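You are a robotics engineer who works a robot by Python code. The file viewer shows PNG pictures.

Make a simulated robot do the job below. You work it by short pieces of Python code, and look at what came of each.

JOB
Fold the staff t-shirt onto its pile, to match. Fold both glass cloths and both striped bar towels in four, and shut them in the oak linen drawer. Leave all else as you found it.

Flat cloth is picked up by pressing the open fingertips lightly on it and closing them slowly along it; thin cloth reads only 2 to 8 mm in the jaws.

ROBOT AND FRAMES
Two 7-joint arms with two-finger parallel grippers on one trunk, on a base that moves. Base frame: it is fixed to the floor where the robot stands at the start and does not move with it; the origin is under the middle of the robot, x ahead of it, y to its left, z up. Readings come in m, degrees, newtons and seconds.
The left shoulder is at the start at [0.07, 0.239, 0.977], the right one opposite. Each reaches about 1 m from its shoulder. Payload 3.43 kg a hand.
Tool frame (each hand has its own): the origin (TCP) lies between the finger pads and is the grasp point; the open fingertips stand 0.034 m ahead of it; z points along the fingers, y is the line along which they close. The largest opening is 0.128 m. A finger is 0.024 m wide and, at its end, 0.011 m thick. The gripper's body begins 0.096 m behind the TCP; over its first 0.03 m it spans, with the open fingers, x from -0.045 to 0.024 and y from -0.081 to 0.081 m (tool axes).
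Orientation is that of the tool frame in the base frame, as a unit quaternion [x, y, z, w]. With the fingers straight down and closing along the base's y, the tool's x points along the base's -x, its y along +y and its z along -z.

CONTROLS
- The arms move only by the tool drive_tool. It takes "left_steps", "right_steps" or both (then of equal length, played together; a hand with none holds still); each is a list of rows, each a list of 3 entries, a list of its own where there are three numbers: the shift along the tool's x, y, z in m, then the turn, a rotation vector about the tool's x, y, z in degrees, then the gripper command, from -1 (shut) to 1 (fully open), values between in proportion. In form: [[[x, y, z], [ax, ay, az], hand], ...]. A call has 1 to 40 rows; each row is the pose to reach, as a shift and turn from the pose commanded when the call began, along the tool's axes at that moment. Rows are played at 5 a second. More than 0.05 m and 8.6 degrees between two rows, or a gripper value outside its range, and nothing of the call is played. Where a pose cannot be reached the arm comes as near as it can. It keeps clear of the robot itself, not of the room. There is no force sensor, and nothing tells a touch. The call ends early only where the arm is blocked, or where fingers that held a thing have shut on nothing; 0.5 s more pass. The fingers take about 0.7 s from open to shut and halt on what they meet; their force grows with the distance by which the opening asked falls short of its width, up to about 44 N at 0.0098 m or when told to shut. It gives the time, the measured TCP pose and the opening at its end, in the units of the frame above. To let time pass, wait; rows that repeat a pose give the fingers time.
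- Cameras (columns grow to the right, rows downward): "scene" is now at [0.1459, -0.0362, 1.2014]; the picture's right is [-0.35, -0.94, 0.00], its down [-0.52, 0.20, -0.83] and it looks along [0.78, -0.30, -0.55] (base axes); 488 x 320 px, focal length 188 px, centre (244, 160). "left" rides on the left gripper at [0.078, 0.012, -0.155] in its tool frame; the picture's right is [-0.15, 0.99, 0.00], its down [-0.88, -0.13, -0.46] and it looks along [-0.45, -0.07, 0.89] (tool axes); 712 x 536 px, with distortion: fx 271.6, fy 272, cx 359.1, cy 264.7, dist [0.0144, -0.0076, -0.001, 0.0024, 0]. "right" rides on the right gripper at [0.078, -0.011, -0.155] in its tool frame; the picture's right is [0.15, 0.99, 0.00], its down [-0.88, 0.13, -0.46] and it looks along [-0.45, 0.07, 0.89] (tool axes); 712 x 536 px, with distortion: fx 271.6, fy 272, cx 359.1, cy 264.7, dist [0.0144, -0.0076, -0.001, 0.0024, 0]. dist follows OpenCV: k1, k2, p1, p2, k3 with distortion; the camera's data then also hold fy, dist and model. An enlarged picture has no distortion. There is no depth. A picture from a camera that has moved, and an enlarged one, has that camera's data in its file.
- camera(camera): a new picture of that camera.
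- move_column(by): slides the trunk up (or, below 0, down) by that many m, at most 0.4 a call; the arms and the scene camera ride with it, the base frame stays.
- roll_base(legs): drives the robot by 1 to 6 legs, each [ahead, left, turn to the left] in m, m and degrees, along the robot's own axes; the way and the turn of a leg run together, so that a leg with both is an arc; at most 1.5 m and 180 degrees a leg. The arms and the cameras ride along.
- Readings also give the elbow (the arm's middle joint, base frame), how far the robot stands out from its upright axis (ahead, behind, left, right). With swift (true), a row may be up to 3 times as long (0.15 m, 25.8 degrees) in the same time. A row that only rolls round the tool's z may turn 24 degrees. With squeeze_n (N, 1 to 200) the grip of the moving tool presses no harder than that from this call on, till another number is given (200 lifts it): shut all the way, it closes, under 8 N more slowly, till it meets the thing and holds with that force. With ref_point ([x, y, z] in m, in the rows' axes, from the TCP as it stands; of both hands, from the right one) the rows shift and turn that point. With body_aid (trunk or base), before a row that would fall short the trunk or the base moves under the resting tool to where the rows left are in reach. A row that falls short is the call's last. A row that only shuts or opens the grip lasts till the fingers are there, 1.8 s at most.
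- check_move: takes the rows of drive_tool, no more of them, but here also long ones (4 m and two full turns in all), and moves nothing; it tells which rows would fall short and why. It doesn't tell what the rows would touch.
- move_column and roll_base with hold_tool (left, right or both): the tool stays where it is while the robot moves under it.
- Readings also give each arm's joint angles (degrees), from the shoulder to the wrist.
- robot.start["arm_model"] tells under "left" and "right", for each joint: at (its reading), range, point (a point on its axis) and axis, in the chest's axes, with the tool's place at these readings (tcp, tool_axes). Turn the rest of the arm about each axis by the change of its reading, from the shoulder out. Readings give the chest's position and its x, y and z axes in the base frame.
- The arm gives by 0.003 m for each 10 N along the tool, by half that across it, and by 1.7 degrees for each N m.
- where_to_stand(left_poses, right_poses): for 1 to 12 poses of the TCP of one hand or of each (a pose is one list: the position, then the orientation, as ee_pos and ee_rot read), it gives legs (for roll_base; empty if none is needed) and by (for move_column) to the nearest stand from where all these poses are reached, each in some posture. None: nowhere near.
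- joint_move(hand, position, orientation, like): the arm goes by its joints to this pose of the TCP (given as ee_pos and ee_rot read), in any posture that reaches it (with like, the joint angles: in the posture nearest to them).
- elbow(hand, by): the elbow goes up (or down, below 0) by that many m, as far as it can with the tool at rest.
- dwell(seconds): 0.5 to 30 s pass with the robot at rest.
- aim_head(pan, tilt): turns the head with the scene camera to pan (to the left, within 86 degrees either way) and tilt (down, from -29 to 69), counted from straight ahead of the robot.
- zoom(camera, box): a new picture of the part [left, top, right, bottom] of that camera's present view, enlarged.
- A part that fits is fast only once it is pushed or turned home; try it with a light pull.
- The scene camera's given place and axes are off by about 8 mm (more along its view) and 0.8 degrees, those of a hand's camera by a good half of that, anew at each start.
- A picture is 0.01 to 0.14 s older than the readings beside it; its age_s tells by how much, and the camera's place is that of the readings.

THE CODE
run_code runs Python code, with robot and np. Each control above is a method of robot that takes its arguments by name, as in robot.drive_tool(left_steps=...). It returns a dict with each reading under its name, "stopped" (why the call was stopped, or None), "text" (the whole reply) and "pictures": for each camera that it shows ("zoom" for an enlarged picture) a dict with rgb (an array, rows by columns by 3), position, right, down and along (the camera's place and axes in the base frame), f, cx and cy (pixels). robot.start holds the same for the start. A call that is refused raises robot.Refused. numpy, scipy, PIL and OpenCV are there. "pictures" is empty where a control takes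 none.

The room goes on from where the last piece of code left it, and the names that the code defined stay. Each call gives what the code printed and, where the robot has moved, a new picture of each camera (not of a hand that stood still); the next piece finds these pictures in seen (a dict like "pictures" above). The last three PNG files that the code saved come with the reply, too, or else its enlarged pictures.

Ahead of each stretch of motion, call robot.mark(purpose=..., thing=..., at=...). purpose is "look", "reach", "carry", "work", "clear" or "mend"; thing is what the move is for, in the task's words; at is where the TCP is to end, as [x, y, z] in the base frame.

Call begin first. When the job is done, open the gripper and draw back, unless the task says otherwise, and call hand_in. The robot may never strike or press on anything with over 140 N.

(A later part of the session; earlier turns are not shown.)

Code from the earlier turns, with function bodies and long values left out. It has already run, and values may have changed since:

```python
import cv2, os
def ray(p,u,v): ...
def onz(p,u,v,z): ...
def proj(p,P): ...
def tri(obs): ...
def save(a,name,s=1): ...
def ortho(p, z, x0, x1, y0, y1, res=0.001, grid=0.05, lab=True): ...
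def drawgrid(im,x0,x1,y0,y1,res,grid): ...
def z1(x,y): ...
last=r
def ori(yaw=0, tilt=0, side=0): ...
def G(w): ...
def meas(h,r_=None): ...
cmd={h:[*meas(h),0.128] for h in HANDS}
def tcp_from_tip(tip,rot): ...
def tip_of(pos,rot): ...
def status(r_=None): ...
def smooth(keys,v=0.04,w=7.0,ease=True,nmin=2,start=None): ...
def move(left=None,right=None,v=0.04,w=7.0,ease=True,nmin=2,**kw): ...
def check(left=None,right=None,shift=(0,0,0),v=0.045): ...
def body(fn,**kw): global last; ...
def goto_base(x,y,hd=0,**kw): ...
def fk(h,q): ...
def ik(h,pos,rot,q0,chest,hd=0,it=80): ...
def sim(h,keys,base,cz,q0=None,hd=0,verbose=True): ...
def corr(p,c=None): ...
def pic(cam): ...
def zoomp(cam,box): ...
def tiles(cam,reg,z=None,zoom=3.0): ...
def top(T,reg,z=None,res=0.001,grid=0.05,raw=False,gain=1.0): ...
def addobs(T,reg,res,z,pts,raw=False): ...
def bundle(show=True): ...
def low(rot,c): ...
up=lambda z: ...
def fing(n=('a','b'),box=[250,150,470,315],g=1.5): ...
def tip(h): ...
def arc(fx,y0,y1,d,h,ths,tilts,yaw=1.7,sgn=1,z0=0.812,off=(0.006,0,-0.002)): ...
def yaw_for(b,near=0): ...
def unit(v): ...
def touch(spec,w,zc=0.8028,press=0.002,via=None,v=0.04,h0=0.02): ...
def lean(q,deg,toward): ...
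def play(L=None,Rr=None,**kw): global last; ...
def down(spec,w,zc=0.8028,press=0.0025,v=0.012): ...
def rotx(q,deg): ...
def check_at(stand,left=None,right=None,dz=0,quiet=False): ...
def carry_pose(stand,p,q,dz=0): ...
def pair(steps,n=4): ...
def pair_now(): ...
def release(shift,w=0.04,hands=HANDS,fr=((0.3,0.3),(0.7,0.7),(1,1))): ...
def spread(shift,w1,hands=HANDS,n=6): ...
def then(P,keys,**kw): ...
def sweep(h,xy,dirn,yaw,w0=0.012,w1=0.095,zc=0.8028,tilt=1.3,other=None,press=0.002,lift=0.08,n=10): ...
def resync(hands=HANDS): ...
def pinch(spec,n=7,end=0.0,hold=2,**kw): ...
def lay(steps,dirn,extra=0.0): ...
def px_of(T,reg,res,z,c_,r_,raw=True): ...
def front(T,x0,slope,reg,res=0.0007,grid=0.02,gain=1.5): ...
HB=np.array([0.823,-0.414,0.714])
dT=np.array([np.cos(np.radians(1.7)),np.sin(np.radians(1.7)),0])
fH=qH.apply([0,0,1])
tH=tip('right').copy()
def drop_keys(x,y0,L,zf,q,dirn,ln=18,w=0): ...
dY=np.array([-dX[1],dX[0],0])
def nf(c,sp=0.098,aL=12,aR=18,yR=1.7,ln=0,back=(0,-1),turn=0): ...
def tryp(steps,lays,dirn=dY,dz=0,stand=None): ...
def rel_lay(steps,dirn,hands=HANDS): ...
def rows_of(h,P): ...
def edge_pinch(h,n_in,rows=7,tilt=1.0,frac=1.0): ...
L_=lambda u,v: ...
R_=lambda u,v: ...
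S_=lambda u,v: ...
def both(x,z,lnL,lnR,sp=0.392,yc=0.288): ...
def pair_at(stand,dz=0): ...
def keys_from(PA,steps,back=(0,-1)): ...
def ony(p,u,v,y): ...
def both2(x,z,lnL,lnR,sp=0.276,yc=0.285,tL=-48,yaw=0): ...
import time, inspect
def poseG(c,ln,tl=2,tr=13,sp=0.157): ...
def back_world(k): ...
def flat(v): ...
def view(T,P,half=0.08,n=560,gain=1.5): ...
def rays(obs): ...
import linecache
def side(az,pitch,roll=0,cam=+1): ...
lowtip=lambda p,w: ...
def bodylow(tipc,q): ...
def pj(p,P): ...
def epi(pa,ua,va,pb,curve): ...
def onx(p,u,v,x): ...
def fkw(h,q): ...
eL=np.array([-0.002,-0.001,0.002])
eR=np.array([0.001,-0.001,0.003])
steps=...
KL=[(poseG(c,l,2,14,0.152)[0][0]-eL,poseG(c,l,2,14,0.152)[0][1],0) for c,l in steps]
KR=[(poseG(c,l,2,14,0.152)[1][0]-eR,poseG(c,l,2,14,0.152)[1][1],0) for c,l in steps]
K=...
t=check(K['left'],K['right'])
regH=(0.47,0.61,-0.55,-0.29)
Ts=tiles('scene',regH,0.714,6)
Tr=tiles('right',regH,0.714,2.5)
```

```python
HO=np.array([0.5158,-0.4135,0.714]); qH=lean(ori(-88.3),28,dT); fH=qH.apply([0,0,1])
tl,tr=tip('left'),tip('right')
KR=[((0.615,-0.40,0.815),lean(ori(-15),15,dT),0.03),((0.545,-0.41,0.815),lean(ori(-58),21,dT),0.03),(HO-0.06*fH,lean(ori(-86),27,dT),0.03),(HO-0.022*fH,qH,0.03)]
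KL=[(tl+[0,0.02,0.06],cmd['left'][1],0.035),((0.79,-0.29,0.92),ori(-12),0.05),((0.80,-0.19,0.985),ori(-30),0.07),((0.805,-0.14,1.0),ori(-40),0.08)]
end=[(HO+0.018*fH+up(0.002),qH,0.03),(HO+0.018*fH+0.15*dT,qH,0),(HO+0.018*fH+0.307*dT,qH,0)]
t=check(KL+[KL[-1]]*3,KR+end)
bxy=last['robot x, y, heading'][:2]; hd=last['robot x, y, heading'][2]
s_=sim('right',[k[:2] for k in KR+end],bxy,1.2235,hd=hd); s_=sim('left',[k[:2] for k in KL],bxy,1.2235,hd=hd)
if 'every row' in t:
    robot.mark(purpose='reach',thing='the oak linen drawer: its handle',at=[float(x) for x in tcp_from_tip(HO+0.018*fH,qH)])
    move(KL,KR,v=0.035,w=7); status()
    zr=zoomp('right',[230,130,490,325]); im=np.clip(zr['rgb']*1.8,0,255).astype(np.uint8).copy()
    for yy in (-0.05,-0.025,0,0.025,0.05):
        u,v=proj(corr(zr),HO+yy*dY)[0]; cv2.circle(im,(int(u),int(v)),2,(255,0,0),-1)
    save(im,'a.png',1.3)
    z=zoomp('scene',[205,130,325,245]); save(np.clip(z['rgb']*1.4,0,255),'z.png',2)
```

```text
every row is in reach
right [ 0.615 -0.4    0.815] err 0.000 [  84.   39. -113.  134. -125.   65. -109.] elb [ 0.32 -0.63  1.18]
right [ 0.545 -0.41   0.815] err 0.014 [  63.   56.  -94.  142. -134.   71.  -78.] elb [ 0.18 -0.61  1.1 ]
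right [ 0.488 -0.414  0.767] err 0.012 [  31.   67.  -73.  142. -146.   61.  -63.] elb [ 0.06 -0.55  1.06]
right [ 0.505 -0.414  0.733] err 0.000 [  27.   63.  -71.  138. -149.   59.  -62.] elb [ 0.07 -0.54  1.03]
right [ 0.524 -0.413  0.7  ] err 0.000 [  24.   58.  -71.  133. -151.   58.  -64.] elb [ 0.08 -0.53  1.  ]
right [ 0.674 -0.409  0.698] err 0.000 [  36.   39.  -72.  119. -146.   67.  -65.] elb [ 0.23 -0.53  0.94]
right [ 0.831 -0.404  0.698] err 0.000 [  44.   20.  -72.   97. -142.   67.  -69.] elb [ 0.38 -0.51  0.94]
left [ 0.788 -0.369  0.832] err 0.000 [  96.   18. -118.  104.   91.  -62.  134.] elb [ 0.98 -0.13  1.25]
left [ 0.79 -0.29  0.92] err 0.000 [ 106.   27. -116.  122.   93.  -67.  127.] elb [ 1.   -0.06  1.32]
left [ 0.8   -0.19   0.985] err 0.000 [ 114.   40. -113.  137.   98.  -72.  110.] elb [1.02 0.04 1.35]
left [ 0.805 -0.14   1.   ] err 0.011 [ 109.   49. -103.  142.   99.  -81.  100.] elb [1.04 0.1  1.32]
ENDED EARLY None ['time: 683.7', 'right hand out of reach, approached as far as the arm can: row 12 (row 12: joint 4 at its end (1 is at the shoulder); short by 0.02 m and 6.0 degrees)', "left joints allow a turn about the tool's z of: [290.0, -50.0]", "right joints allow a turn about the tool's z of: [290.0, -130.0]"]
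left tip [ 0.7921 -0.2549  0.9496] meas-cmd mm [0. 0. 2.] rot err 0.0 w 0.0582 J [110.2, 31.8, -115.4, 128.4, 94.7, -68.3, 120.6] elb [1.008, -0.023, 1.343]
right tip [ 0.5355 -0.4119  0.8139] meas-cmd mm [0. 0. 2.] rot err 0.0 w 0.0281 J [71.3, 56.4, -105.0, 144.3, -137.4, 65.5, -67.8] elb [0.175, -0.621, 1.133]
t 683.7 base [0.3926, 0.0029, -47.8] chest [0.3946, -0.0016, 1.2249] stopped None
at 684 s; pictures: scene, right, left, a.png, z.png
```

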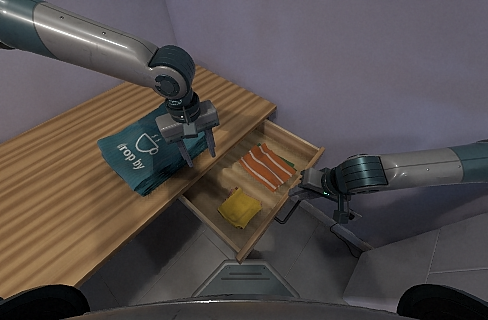

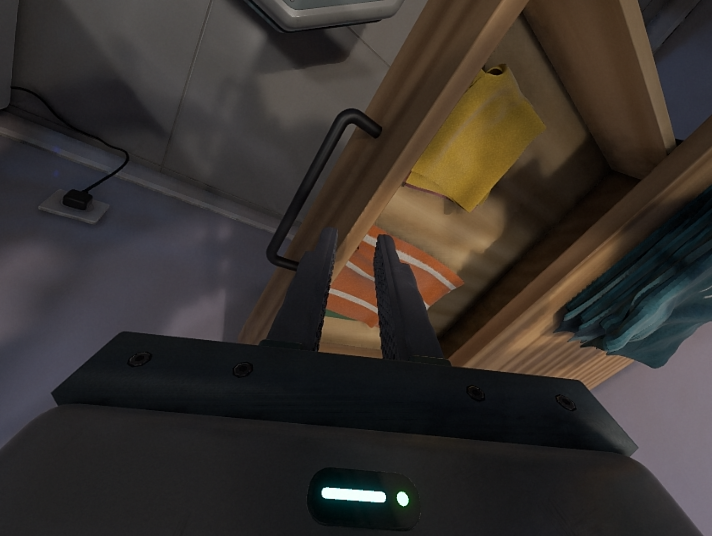

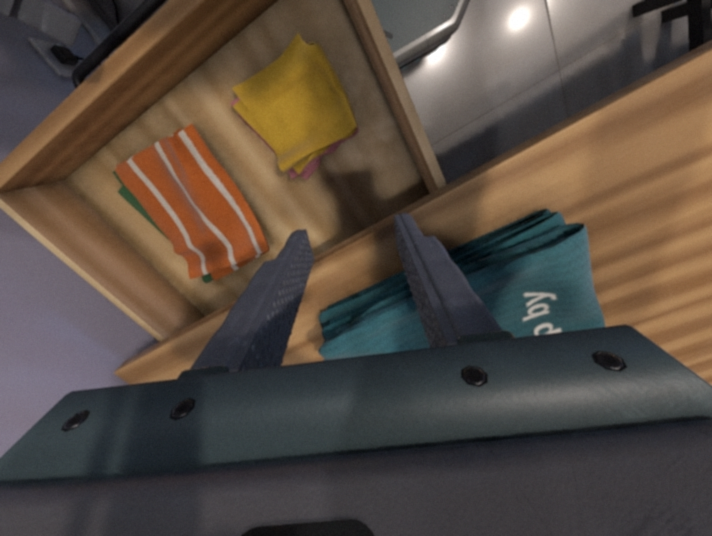

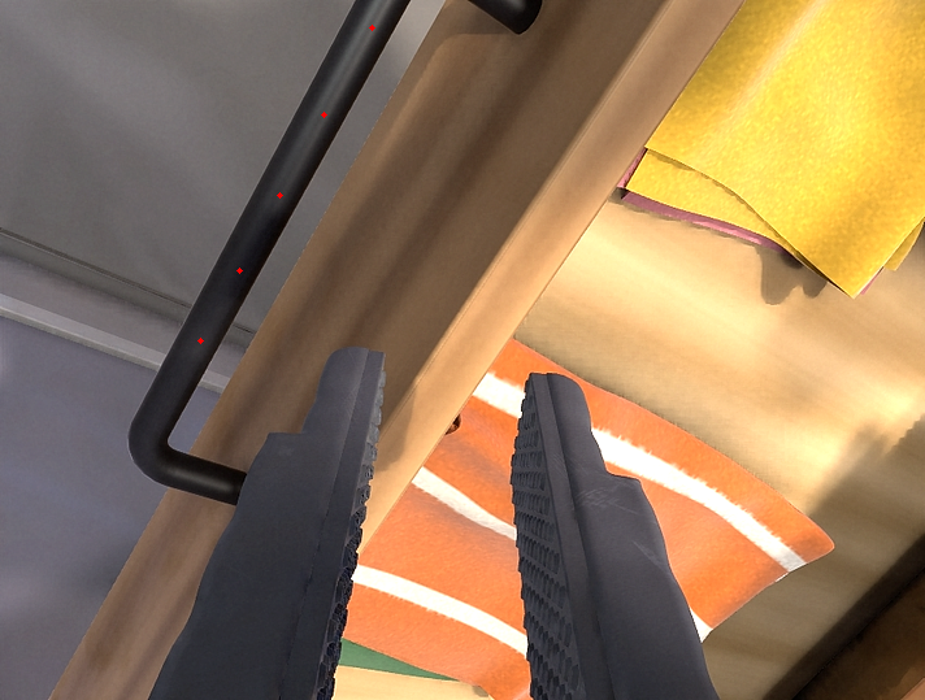

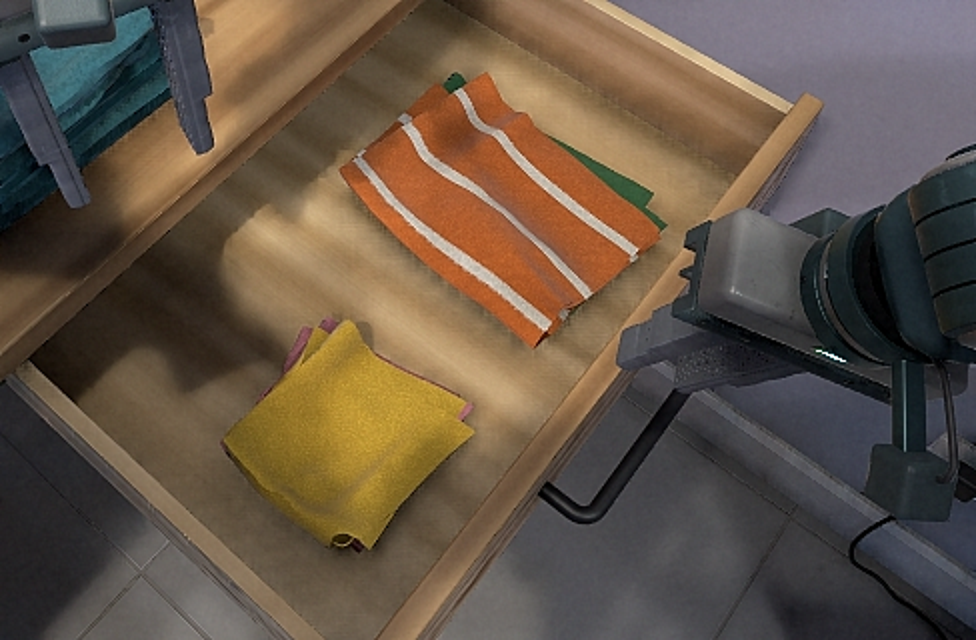

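```python
cur=(tip('right'),cmd['right'][1])
KR=[((0.505,-0.413,0.79),lean(ori(-78),26,dT),0.03),(HO-0.045*fH,qH,0.03),(HO+0.018*fH+up(0.002),qH,0.03)]
for S_ in [(0.42,0.15,-35),(0.41,0.11,-38),(0.40,0.10,-30),(0.39,0.12,-47.8)]:
    q0=None; b0=np.array(last['robot x, y, heading'])
    for u in (0.25,0.5,0.75,1):
        b=b0+(np.array(S_)-b0)*u; s_=sim('right',[cur],b[:2],1.225,q0=q0,hd=b[2],verbose=False); q0=s_[-1][0]
    s_=sim('right',[k[:2] for k in KR+end[1:]],S_[:2],1.225,q0=q0,hd=S_[2],verbose=False)
    print(S_,'err',round(max(x[1] for x in s_),3),'J4',[int(x[0][3]) for x in s_],'J5',[int(x[0][4]) for x in s_],'J2',[int(x[0][1]) for x in s_],'elb',[np.round(x[2][3],2).tolist() for x in s_][1:3])
```

```text
(0.42, 0.15, -35) err 0.0 J4 [131, 127, 121, 113, 96] J5 [-125, -134, -146, -138, -126] J2 [92, 91, 82, 64, 45] elb [[0.11, -0.45, 1.21], [0.16, -0.47, 1.17]]
(0.41, 0.11, -38) err 0.0 J4 [135, 132, 125, 115, 97] J5 [-133, -142, -148, -139, -130] J2 [86, 85, 77, 59, 40] elb [[0.1, -0.48, 1.18], [0.13, -0.5, 1.13]]
(0.4, 0.1, -30) err 0.0 J4 [139, 135, 128, 120, 102] J5 [-146, -160, -162, -144, -134] J2 [94, 92, 83, 66, 48] elb [[0.13, -0.52, 1.22], [0.16, -0.53, 1.15]]
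(0.39, 0.12, -47.8) err 0.0 J4 [129, 126, 118, 106, 84] J5 [-125, -130, -135, -130, -121] J2 [70, 71, 64, 45, 25] elb [[0.07, -0.47, 1.14], [0.11, -0.47, 1.1]]
at 684 s; pictures: none, as the robot has not moved
```

```python
p=corr(pic('scene')); save(np.clip(zoomp('scene',[300,140,488,320])['rgb']*1.8,0,255),'a.png',2)
pr=corr(pic('right')); print('cooler foot, right cam',onz(pr,10,108,0.0),onz(pr,10,108,0.03))
for ln,yy in [(15,-0.445),(12,-0.45),(10,-0.435)]:
    q_=lean(ori(-88.3),ln,dT); f_=q_.apply([0,0,1]); H_=HO+dY*(yy-HO[1])
    KR=[((0.518,(yy-0.412)/2,0.80),lean(ori(-76),(ln+20)/2,dT),0.026),(H_-0.045*f_,q_,0.026),(H_+0.016*f_,q_,0.026),(H_+0.016*f_+0.15*dT,q_,0),(H_+0.016*f_+0.306*dT,q_,0)]
    s_=sim('right',[k[:2] for k in KR],bxy,1.225,hd=hd,verbose=False)
    print(ln,yy,'err',round(max(x[1] for x in s_),3),'J4',[int(x[0][3]) for x in s_],'J5',[int(x[0][4]) for x in s_],'elb',[np.round(x[2][3],2).tolist() for x in s_])
    check(right=KR)
```

```text
cooler foot, right cam [ 0.0371 -0.7828  0.    ] [ 0.0491 -0.7693  0.03  ]
15 -0.445 err 0.0 J4 [141, 135, 128, 112, 87] J5 [-132, -133, -138, -129, -119] elb [[0.17, -0.62, 1.13], [0.15, -0.61, 1.11], [0.17, -0.6, 1.08], [0.32, -0.6, 1.06], [0.45, -0.56, 1.05]]
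every row is in reach
12 -0.45 err 0.0 J4 [140, 134, 126, 110, 84] J5 [-130, -129, -135, -125, -116] elb [[0.17, -0.62, 1.14], [0.17, -0.61, 1.12], [0.19, -0.61, 1.08], [0.33, -0.6, 1.06], [0.46, -0.55, 1.06]]
every row is in reach
10 -0.435 err 0.0 J4 [141, 135, 128, 110, 84] J5 [-130, -129, -135, -125, -116] elb [[0.18, -0.62, 1.13], [0.19, -0.62, 1.11], [0.2, -0.61, 1.07], [0.34, -0.6, 1.06], [0.48, -0.55, 1.06]]
every row is in reach
at 684 s; pictures: scene, a.png
```

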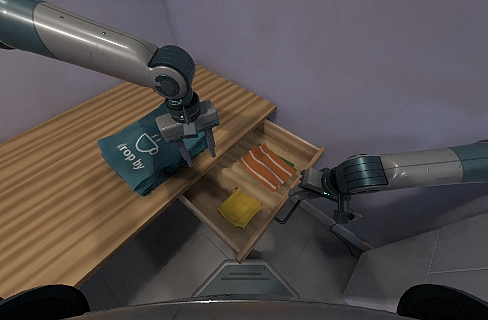

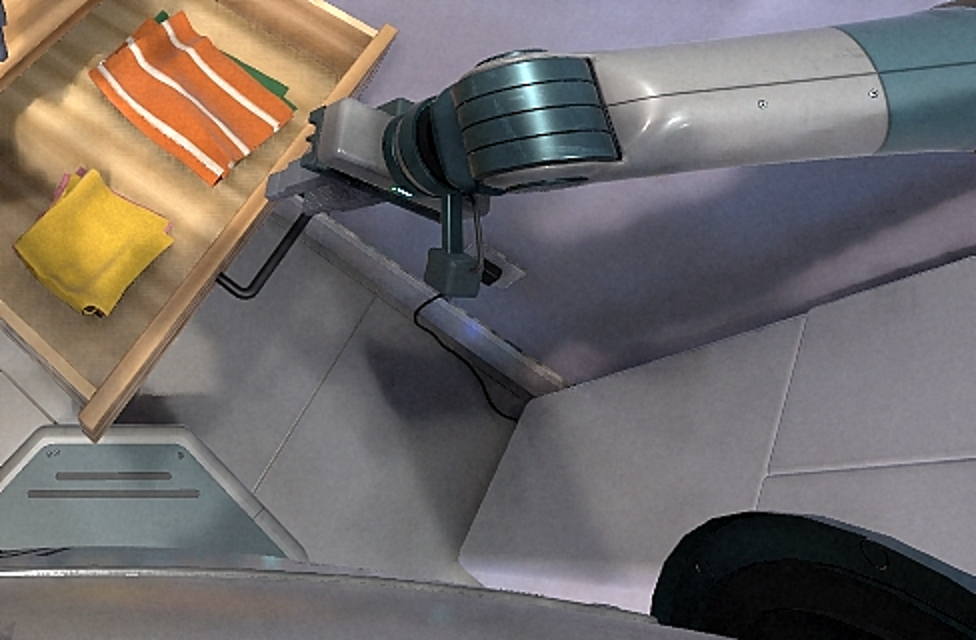

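```python
ln=11; yy=-0.445
qH2=lean(ori(-88.3),ln,dT); fH2=qH2.apply([0,0,1]); H_=HO+dY*(yy-HO[1]); print(H_)
KR=[((0.518,-0.433,0.797),lean(ori(-77),14,dT),0.027),(H_-0.045*fH2,qH2,0.027),(H_-0.015*fH2,qH2,0.027)]
KL=[((0.815,-0.21,0.97),ori(-27),0.068),((0.845,-0.155,0.985),ori(-35),0.078),((0.855,-0.135,0.99),ori(-38),0.08)]
t=check(KL,KR)
if 'every row' in t:
    if move(KL,KR,v=0.03,w=6):
        status()
        zr=zoomp('right',[250,150,470,315]); im=np.clip(zr['rgb']*1.9,0,255).astype(np.uint8).copy()
        for y_ in (-0.02,0,0.02,0.04):
            u,v=proj(corr(zr),H_+y_*dY)[0]; cv2.circle(im,(int(u),int(v)),2,(255,0,0),-1)
        save(im,'a.png',1.3)
        print('tip relative to bar, tool axes',meas('right')[1].inv().apply(tip_of(*meas('right'))-H_))
```

```text
[ 0.5167 -0.445   0.714 ]
every row is in reach
left tip [ 0.8557 -0.1345  0.9917] meas-cmd mm [0.9 0.5 1.7] rot err 0.4 w 0.0811 J [119.0, 54.0, -118.0, 138.9, 98.3, -74.9, 89.3] elb [1.028, 0.147, 1.345]
right tip [ 0.5142 -0.4453  0.7302] meas-cmd mm [ 0.2 -0.2  1.5] rot err 0.2 w 0.0281 J [65.2, 53.7, -104.8, 131.5, -132.2, 66.2, -52.7] elb [0.186, -0.614, 1.1]
t 686.9 base [0.3926, 0.0029, -47.8] chest [0.3949, -0.0008, 1.2249] stopped None
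tip relative to bar, tool axes [-0.0002  0.0006 -0.0164]
at 687 s; pictures: scene, right, left, a.png
```

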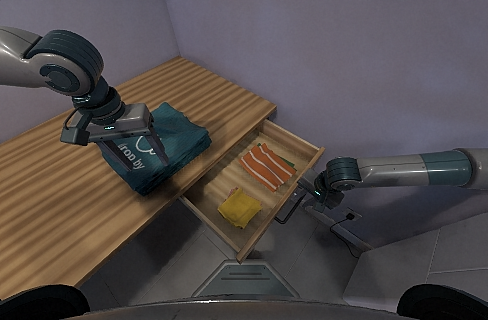

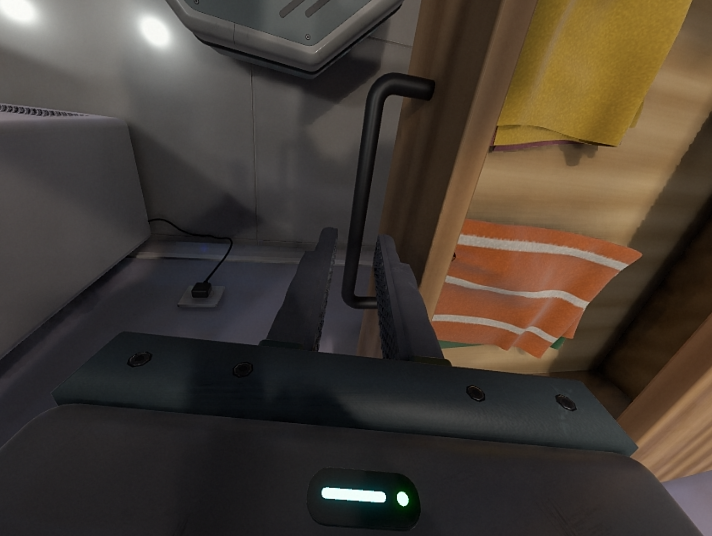

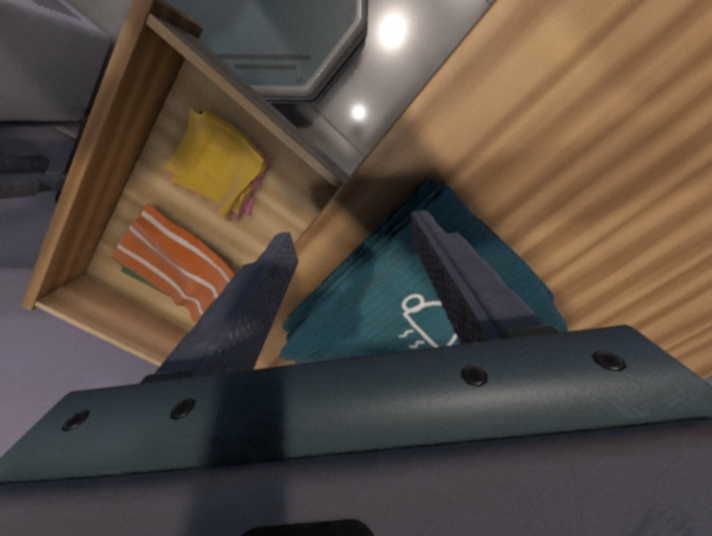

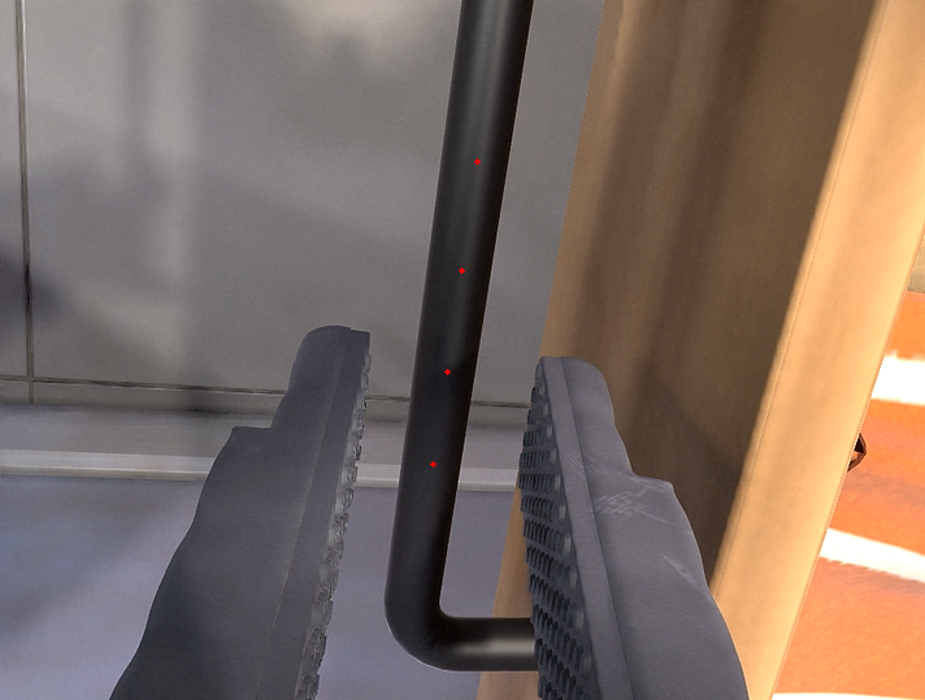

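```python
eR=meas('right')[0]-cmd['right'][0]
move(right=[(H_+0.016*fH2-eR,qH2,0.027)],v=0.02)
robot.mark(purpose='work',thing='the oak linen drawer: push it shut',at=[float(x) for x in tcp_from_tip(H_+0.016*fH2+0.305*dT,qH2)])
p,q,w=cmd['right']; play(None,[(p,q,0.0)])
print(last['right_gripper_width']); tS=tip('right').copy(); m0=tip_of(*meas('right')); print(m0)
if 0.008<last['right_gripper_width']<0.015:
    move(right=[(tS+0.292*dT,qH2,0)],v=0.024)
    print('moved',(tip_of(*meas('right'))-m0)@dT); status()
    z=zoomp('scene',[160,110,300,215]); save(np.clip(z['rgb']*1.6,0,255),'z.png',2)
```

```text
0.0118
[ 0.5201 -0.4441  0.6989]
moved 0.28835191756360057
left tip [ 0.8558 -0.1339  0.9918] meas-cmd mm [1.  1.2 1.8] rot err 0.5 w 0.0811 J [119.1, 54.0, -118.0, 138.9, 98.3, -74.9, 89.4] elb [1.028, 0.148, 1.345]
right tip [ 0.8083 -0.4357  0.6989] meas-cmd mm [-2.7 -0.1  2.2] rot err 1.0 w 0.0118 J [68.4, 16.0, -98.8, 86.7, -114.9, 65.3, -63.3] elb [0.458, -0.558, 1.066]
t 692.3 base [0.3925, 0.0029, -47.8] chest [0.3953, -0.0004, 1.2248] stopped None
at 692 s; pictures: scene, right, z.png
```

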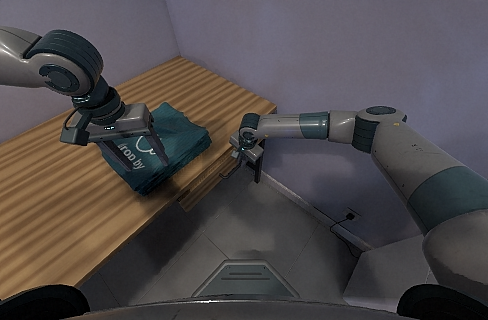

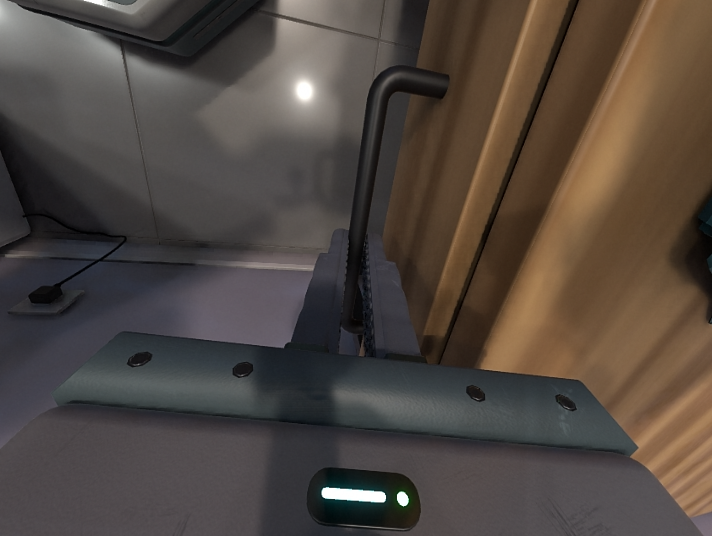

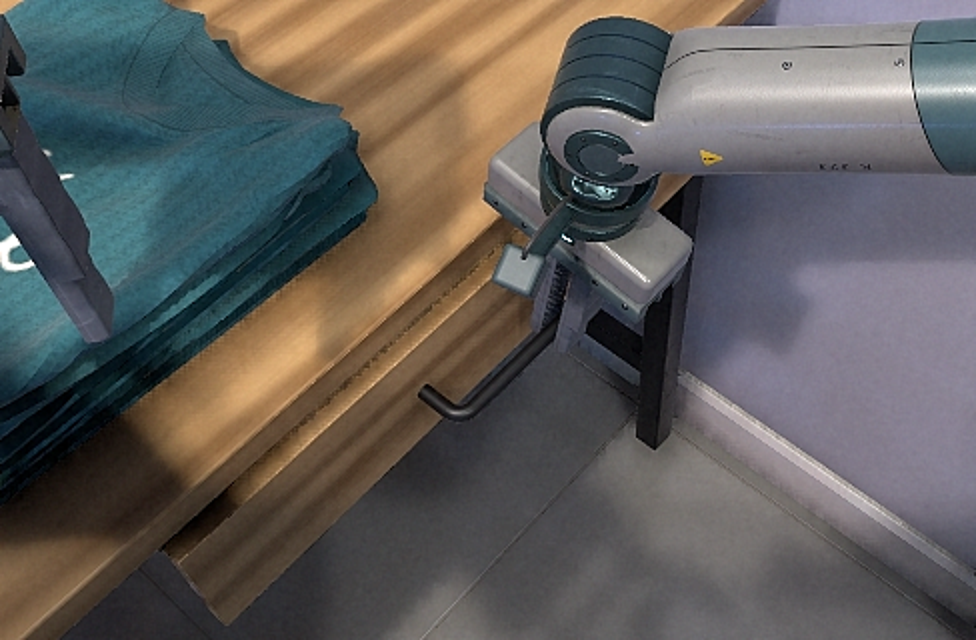

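```python
move(right=[(tS+0.313*dT,qH2,0)],v=0.006)
print('moved',(tip_of(*meas('right'))-m0)@dT); status()
z=zoomp('scene',[160,110,300,215]); save(np.clip(z['rgb']*1.6,0,255),'z.png',2)
regH=(0.77,0.89,-0.50,-0.29)
Ts=tiles('scene',regH,0.714,6); Tr=tiles('right',regH,0.714,2.5)
save(np.vstack([top(T_,regH,0.714,0.0003,0.01,gain=1.8) for T_ in (Ts,Tr)]),'a.png')
```

```text
moved 0.3052582114201494
left tip [ 0.855  -0.134   0.9921] meas-cmd mm [0.1 1.  2.1] rot err 0.3 w 0.0811 J [119.0, 54.0, -118.0, 138.9, 98.3, -74.9, 89.3] elb [1.028, 0.147, 1.345]
right tip [ 0.8252 -0.4353  0.6989] meas-cmd mm [-6.8 -0.2  2.2] rot err 0.9 w 0.0118 J [68.5, 13.6, -98.4, 82.9, -113.9, 65.3, -65.0] elb [0.472, -0.548, 1.066]
t 693.7 base [0.3924, 0.0029, -47.8] chest [0.3942, -0.0001, 1.2249] stopped None
at 694 s; pictures: scene, right, z.png, a.png
```

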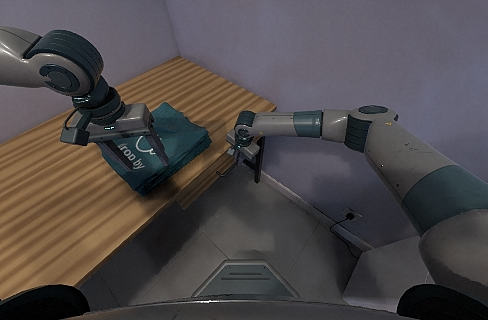

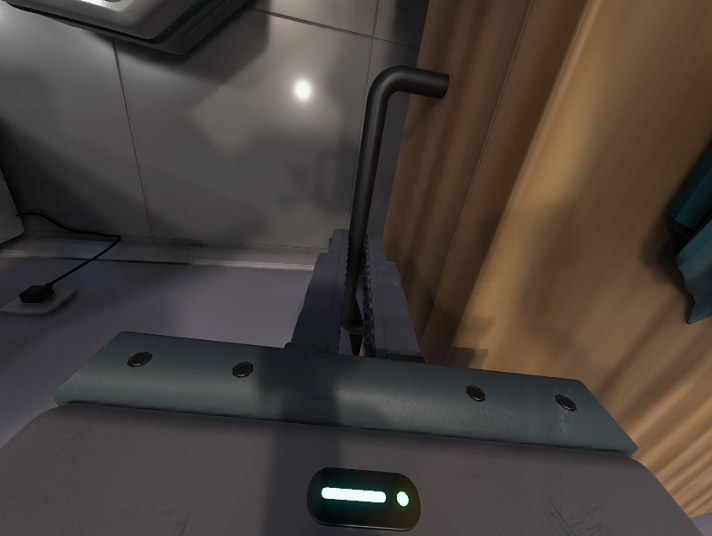

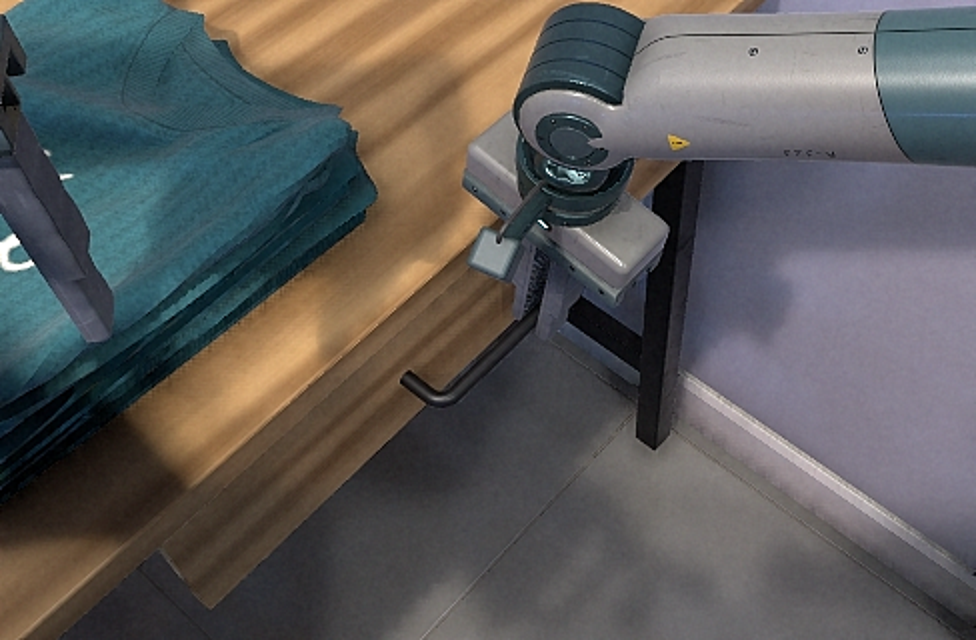

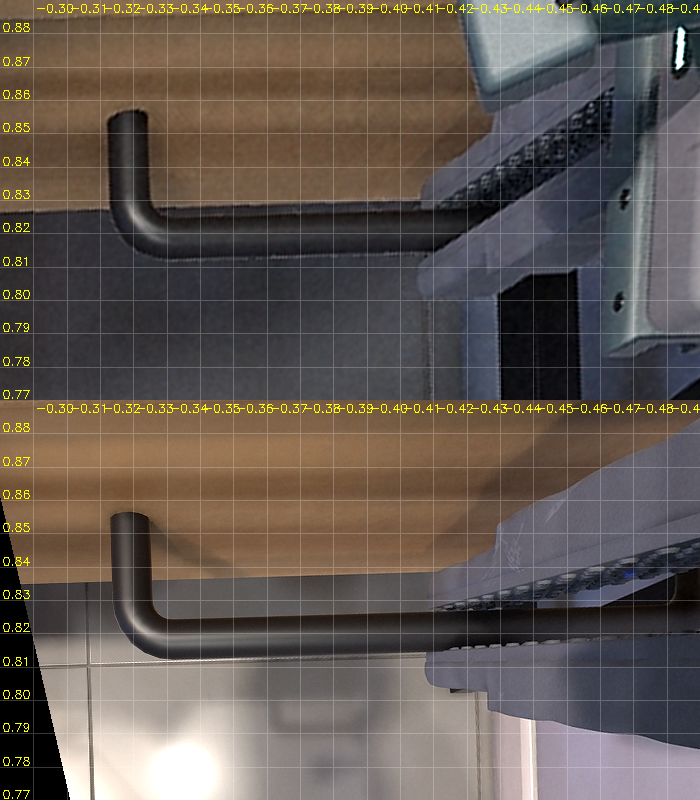

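```python
robot.mark(purpose='clear',thing='the oak linen drawer: let go of the handle',at=[0.68,-0.45,0.90])
tE=tS+0.3045*dT
P={'right':[(tcp_from_tip(tS+0.308*dT,qH2),qH2,0.016),(tcp_from_tip(tE,qH2),qH2,0.027),(tcp_from_tip(tE-0.004*fH2,qH2),qH2,0.027)]}
KR=[(tE-0.045*fH2,qH2,0.027),(tE+[-0.06,-0.005,0.10],lean(ori(-86),9,dT),0.05),(np.array([0.69,-0.46,0.86]),lean(ori(-80),5,dT),0.10)]
t=check(right=KR)
if 'every row' in t:
    P=then(P,{'right':KR},v=0.03)
    play(None,P['right']); status()
    body(robot.aim_head,pan=20,tilt=48)
    time.sleep(1)
    regH=(0.77,0.89,-0.52,-0.29)
    Ts=tiles('scene',regH,0.714,6); save(top(Ts,regH,0.714,0.0003,0.01,gain=1.8),'a.png')
    regP=(0.82,1.30,-0.50,0.05)
    Ts=tiles('scene',regP,0.875,4); save(top(Ts,regP,0.875,0.0007,0.05,gain=1.5),'b.png')
    save(np.clip(pic('scene')['rgb']*1.3,0,255),'c.png',2)
```

```text
every row is in reach
left tip [ 0.8563 -0.1342  0.9915] meas-cmd mm [1.5 0.9 1.5] rot err 0.4 w 0.0811 J [119.0, 54.1, -118.0, 139.0, 98.1, -74.8, 89.5] elb [1.028, 0.147, 1.346]
right tip [ 0.69   -0.4601  0.8621] meas-cmd mm [ 0.1 -0.   2.1] rot err 0.2 w 0.0995 J [82.9, 31.3, -95.8, 113.4, -102.4, 79.6, -64.4] elb [0.371, -0.623, 1.176]
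t 696.9 base [0.3926, 0.0029, -47.8] chest [0.396, -0.0009, 1.2257] stopped None
at 698 s; pictures: scene, right, a.png, b.png, c.png
```

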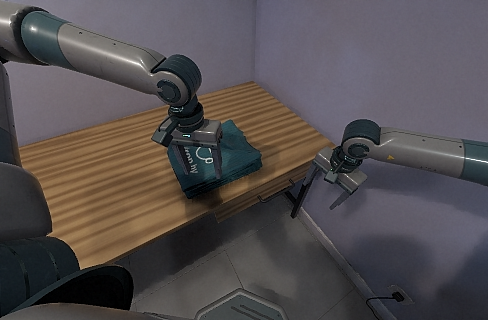

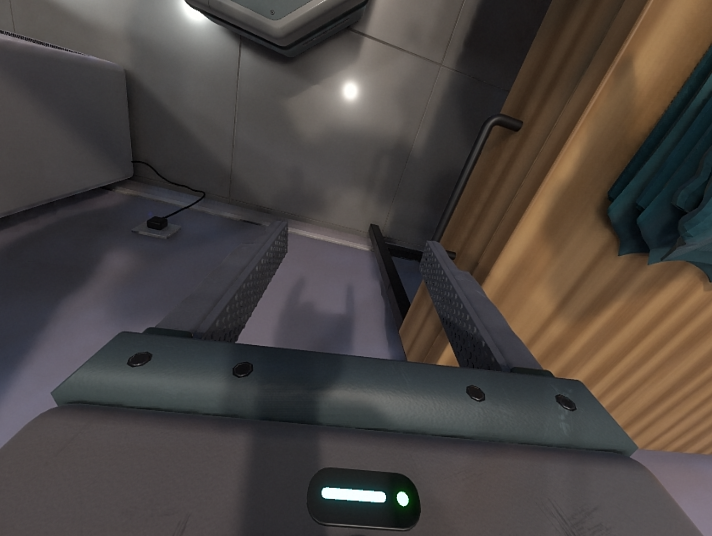

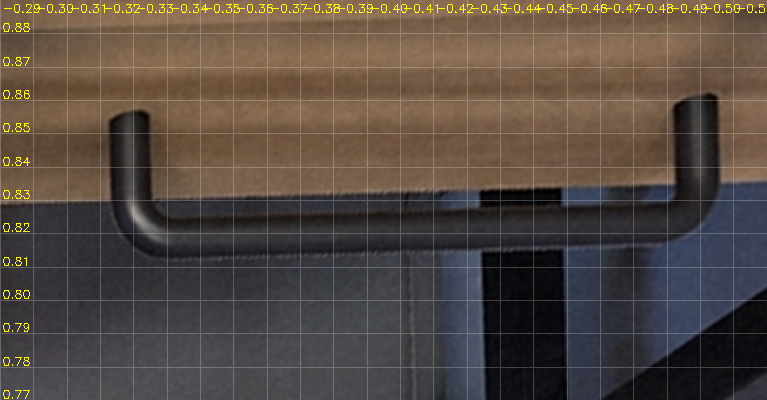

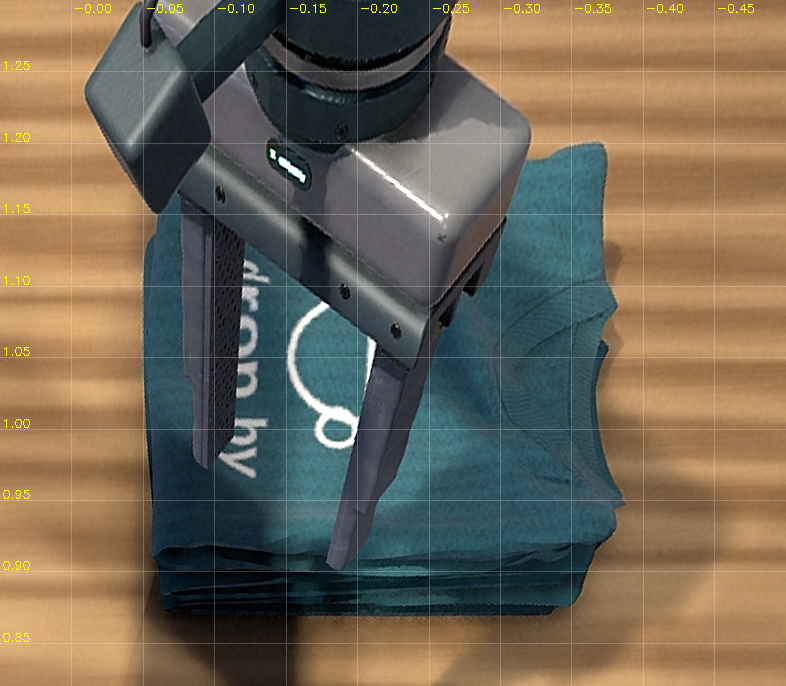

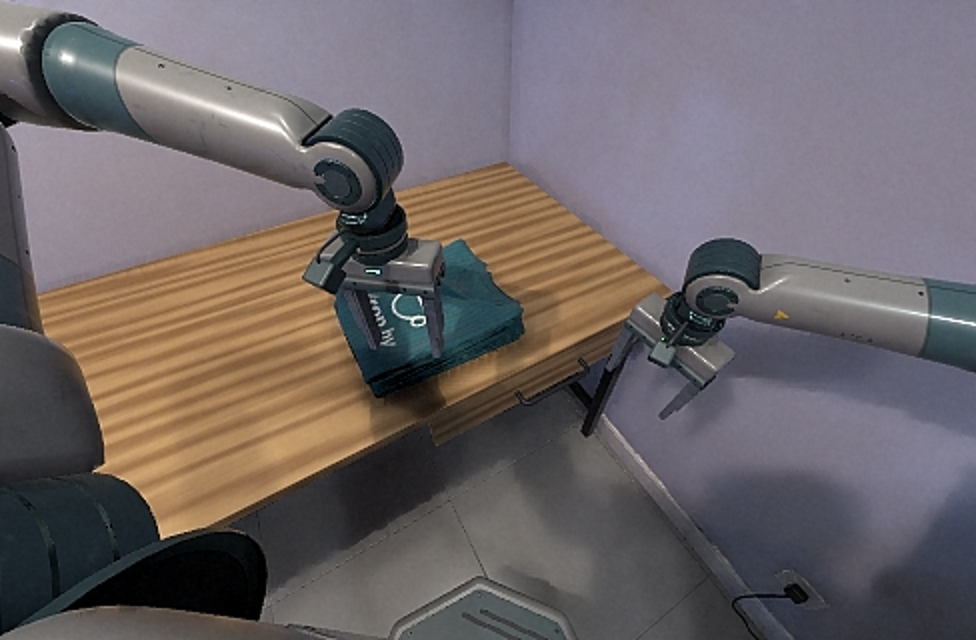

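```python
robot.mark(purpose='clear',thing='draw both hands back from the shirt pile and the drawer',at=[0.69,-0.46,1.0])
body(robot.move_column,by=0.11); status()
save(np.clip(zoomp('scene',[140,95,340,245])['rgb']*1.4,0,255),'c.png',2)
```

```text
left tip [ 0.8565 -0.134   1.1007] meas-cmd mm [1.5 0.9 1.5] rot err 0.4 w 0.0811 J [119.2, 54.1, -118.0, 139.1, 98.3, -74.9, 89.4] elb [1.028, 0.148, 1.455]
right tip [ 0.6909 -0.4603  0.9709] meas-cmd mm [ 0.1 -0.   2.1] rot err 0.2 w 0.0995 J [83.3, 31.2, -96.2, 113.3, -102.2, 79.2, -64.3] elb [0.371, -0.623, 1.286]
t 700.1 base [0.3926, 0.0029, -47.8] chest [0.3966, -0.0013, 1.3337] stopped None
at 700 s; pictures: scene, right, left, c.png
```

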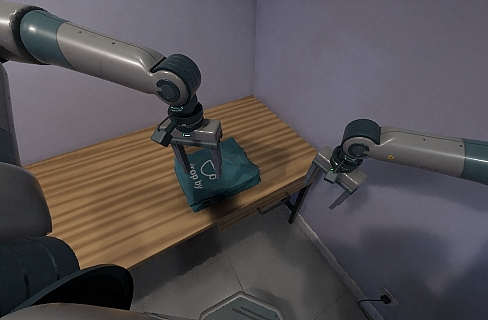

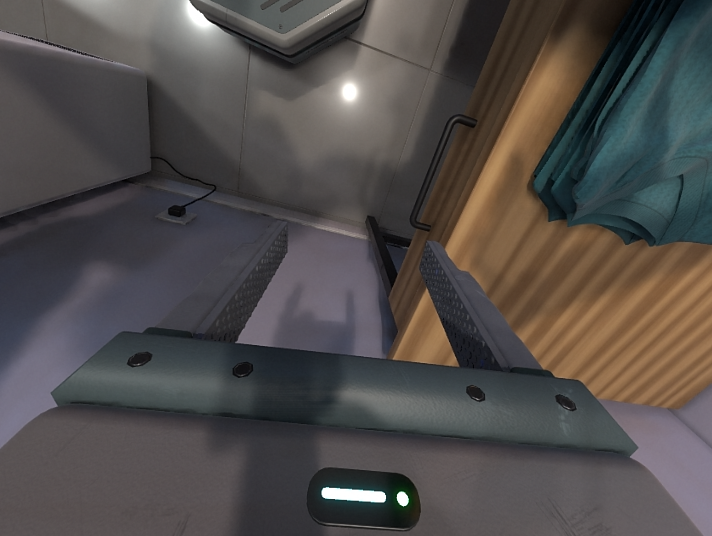

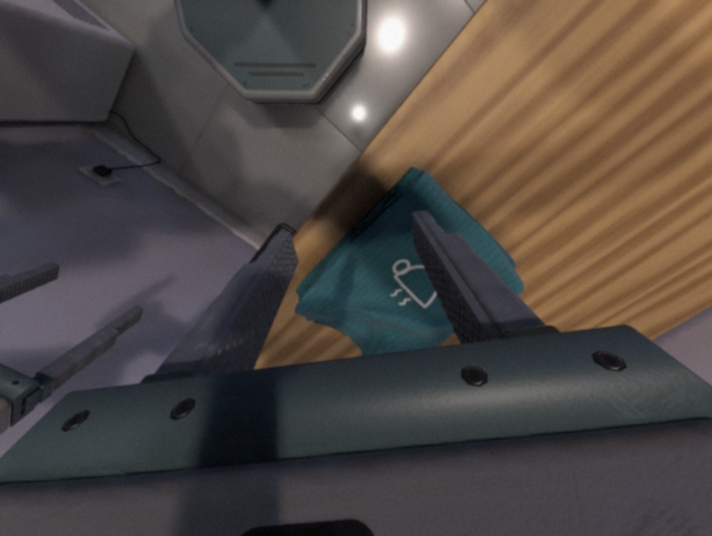

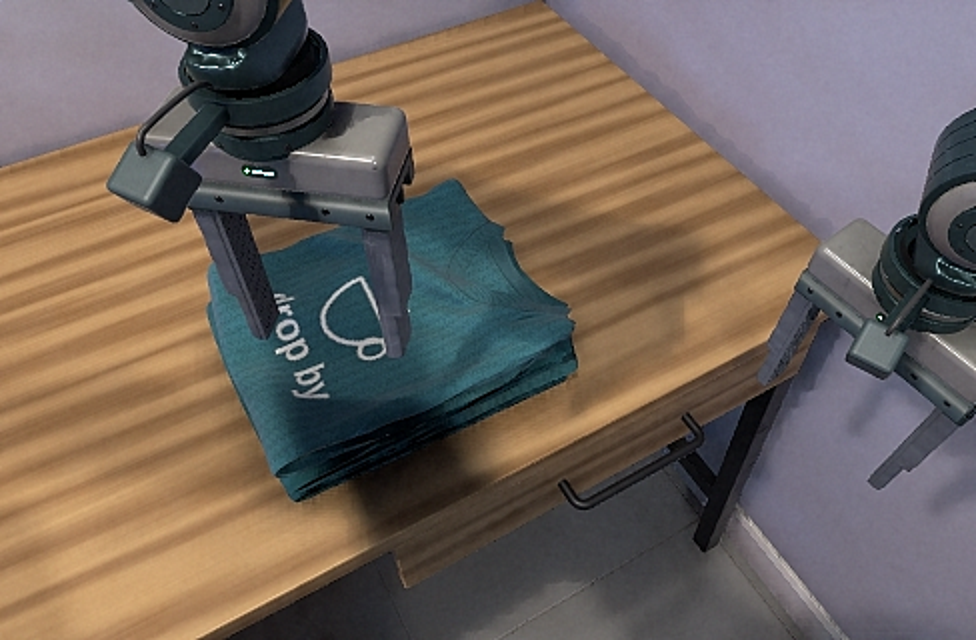

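Request:
hand_in()

```text
Handed in.
```

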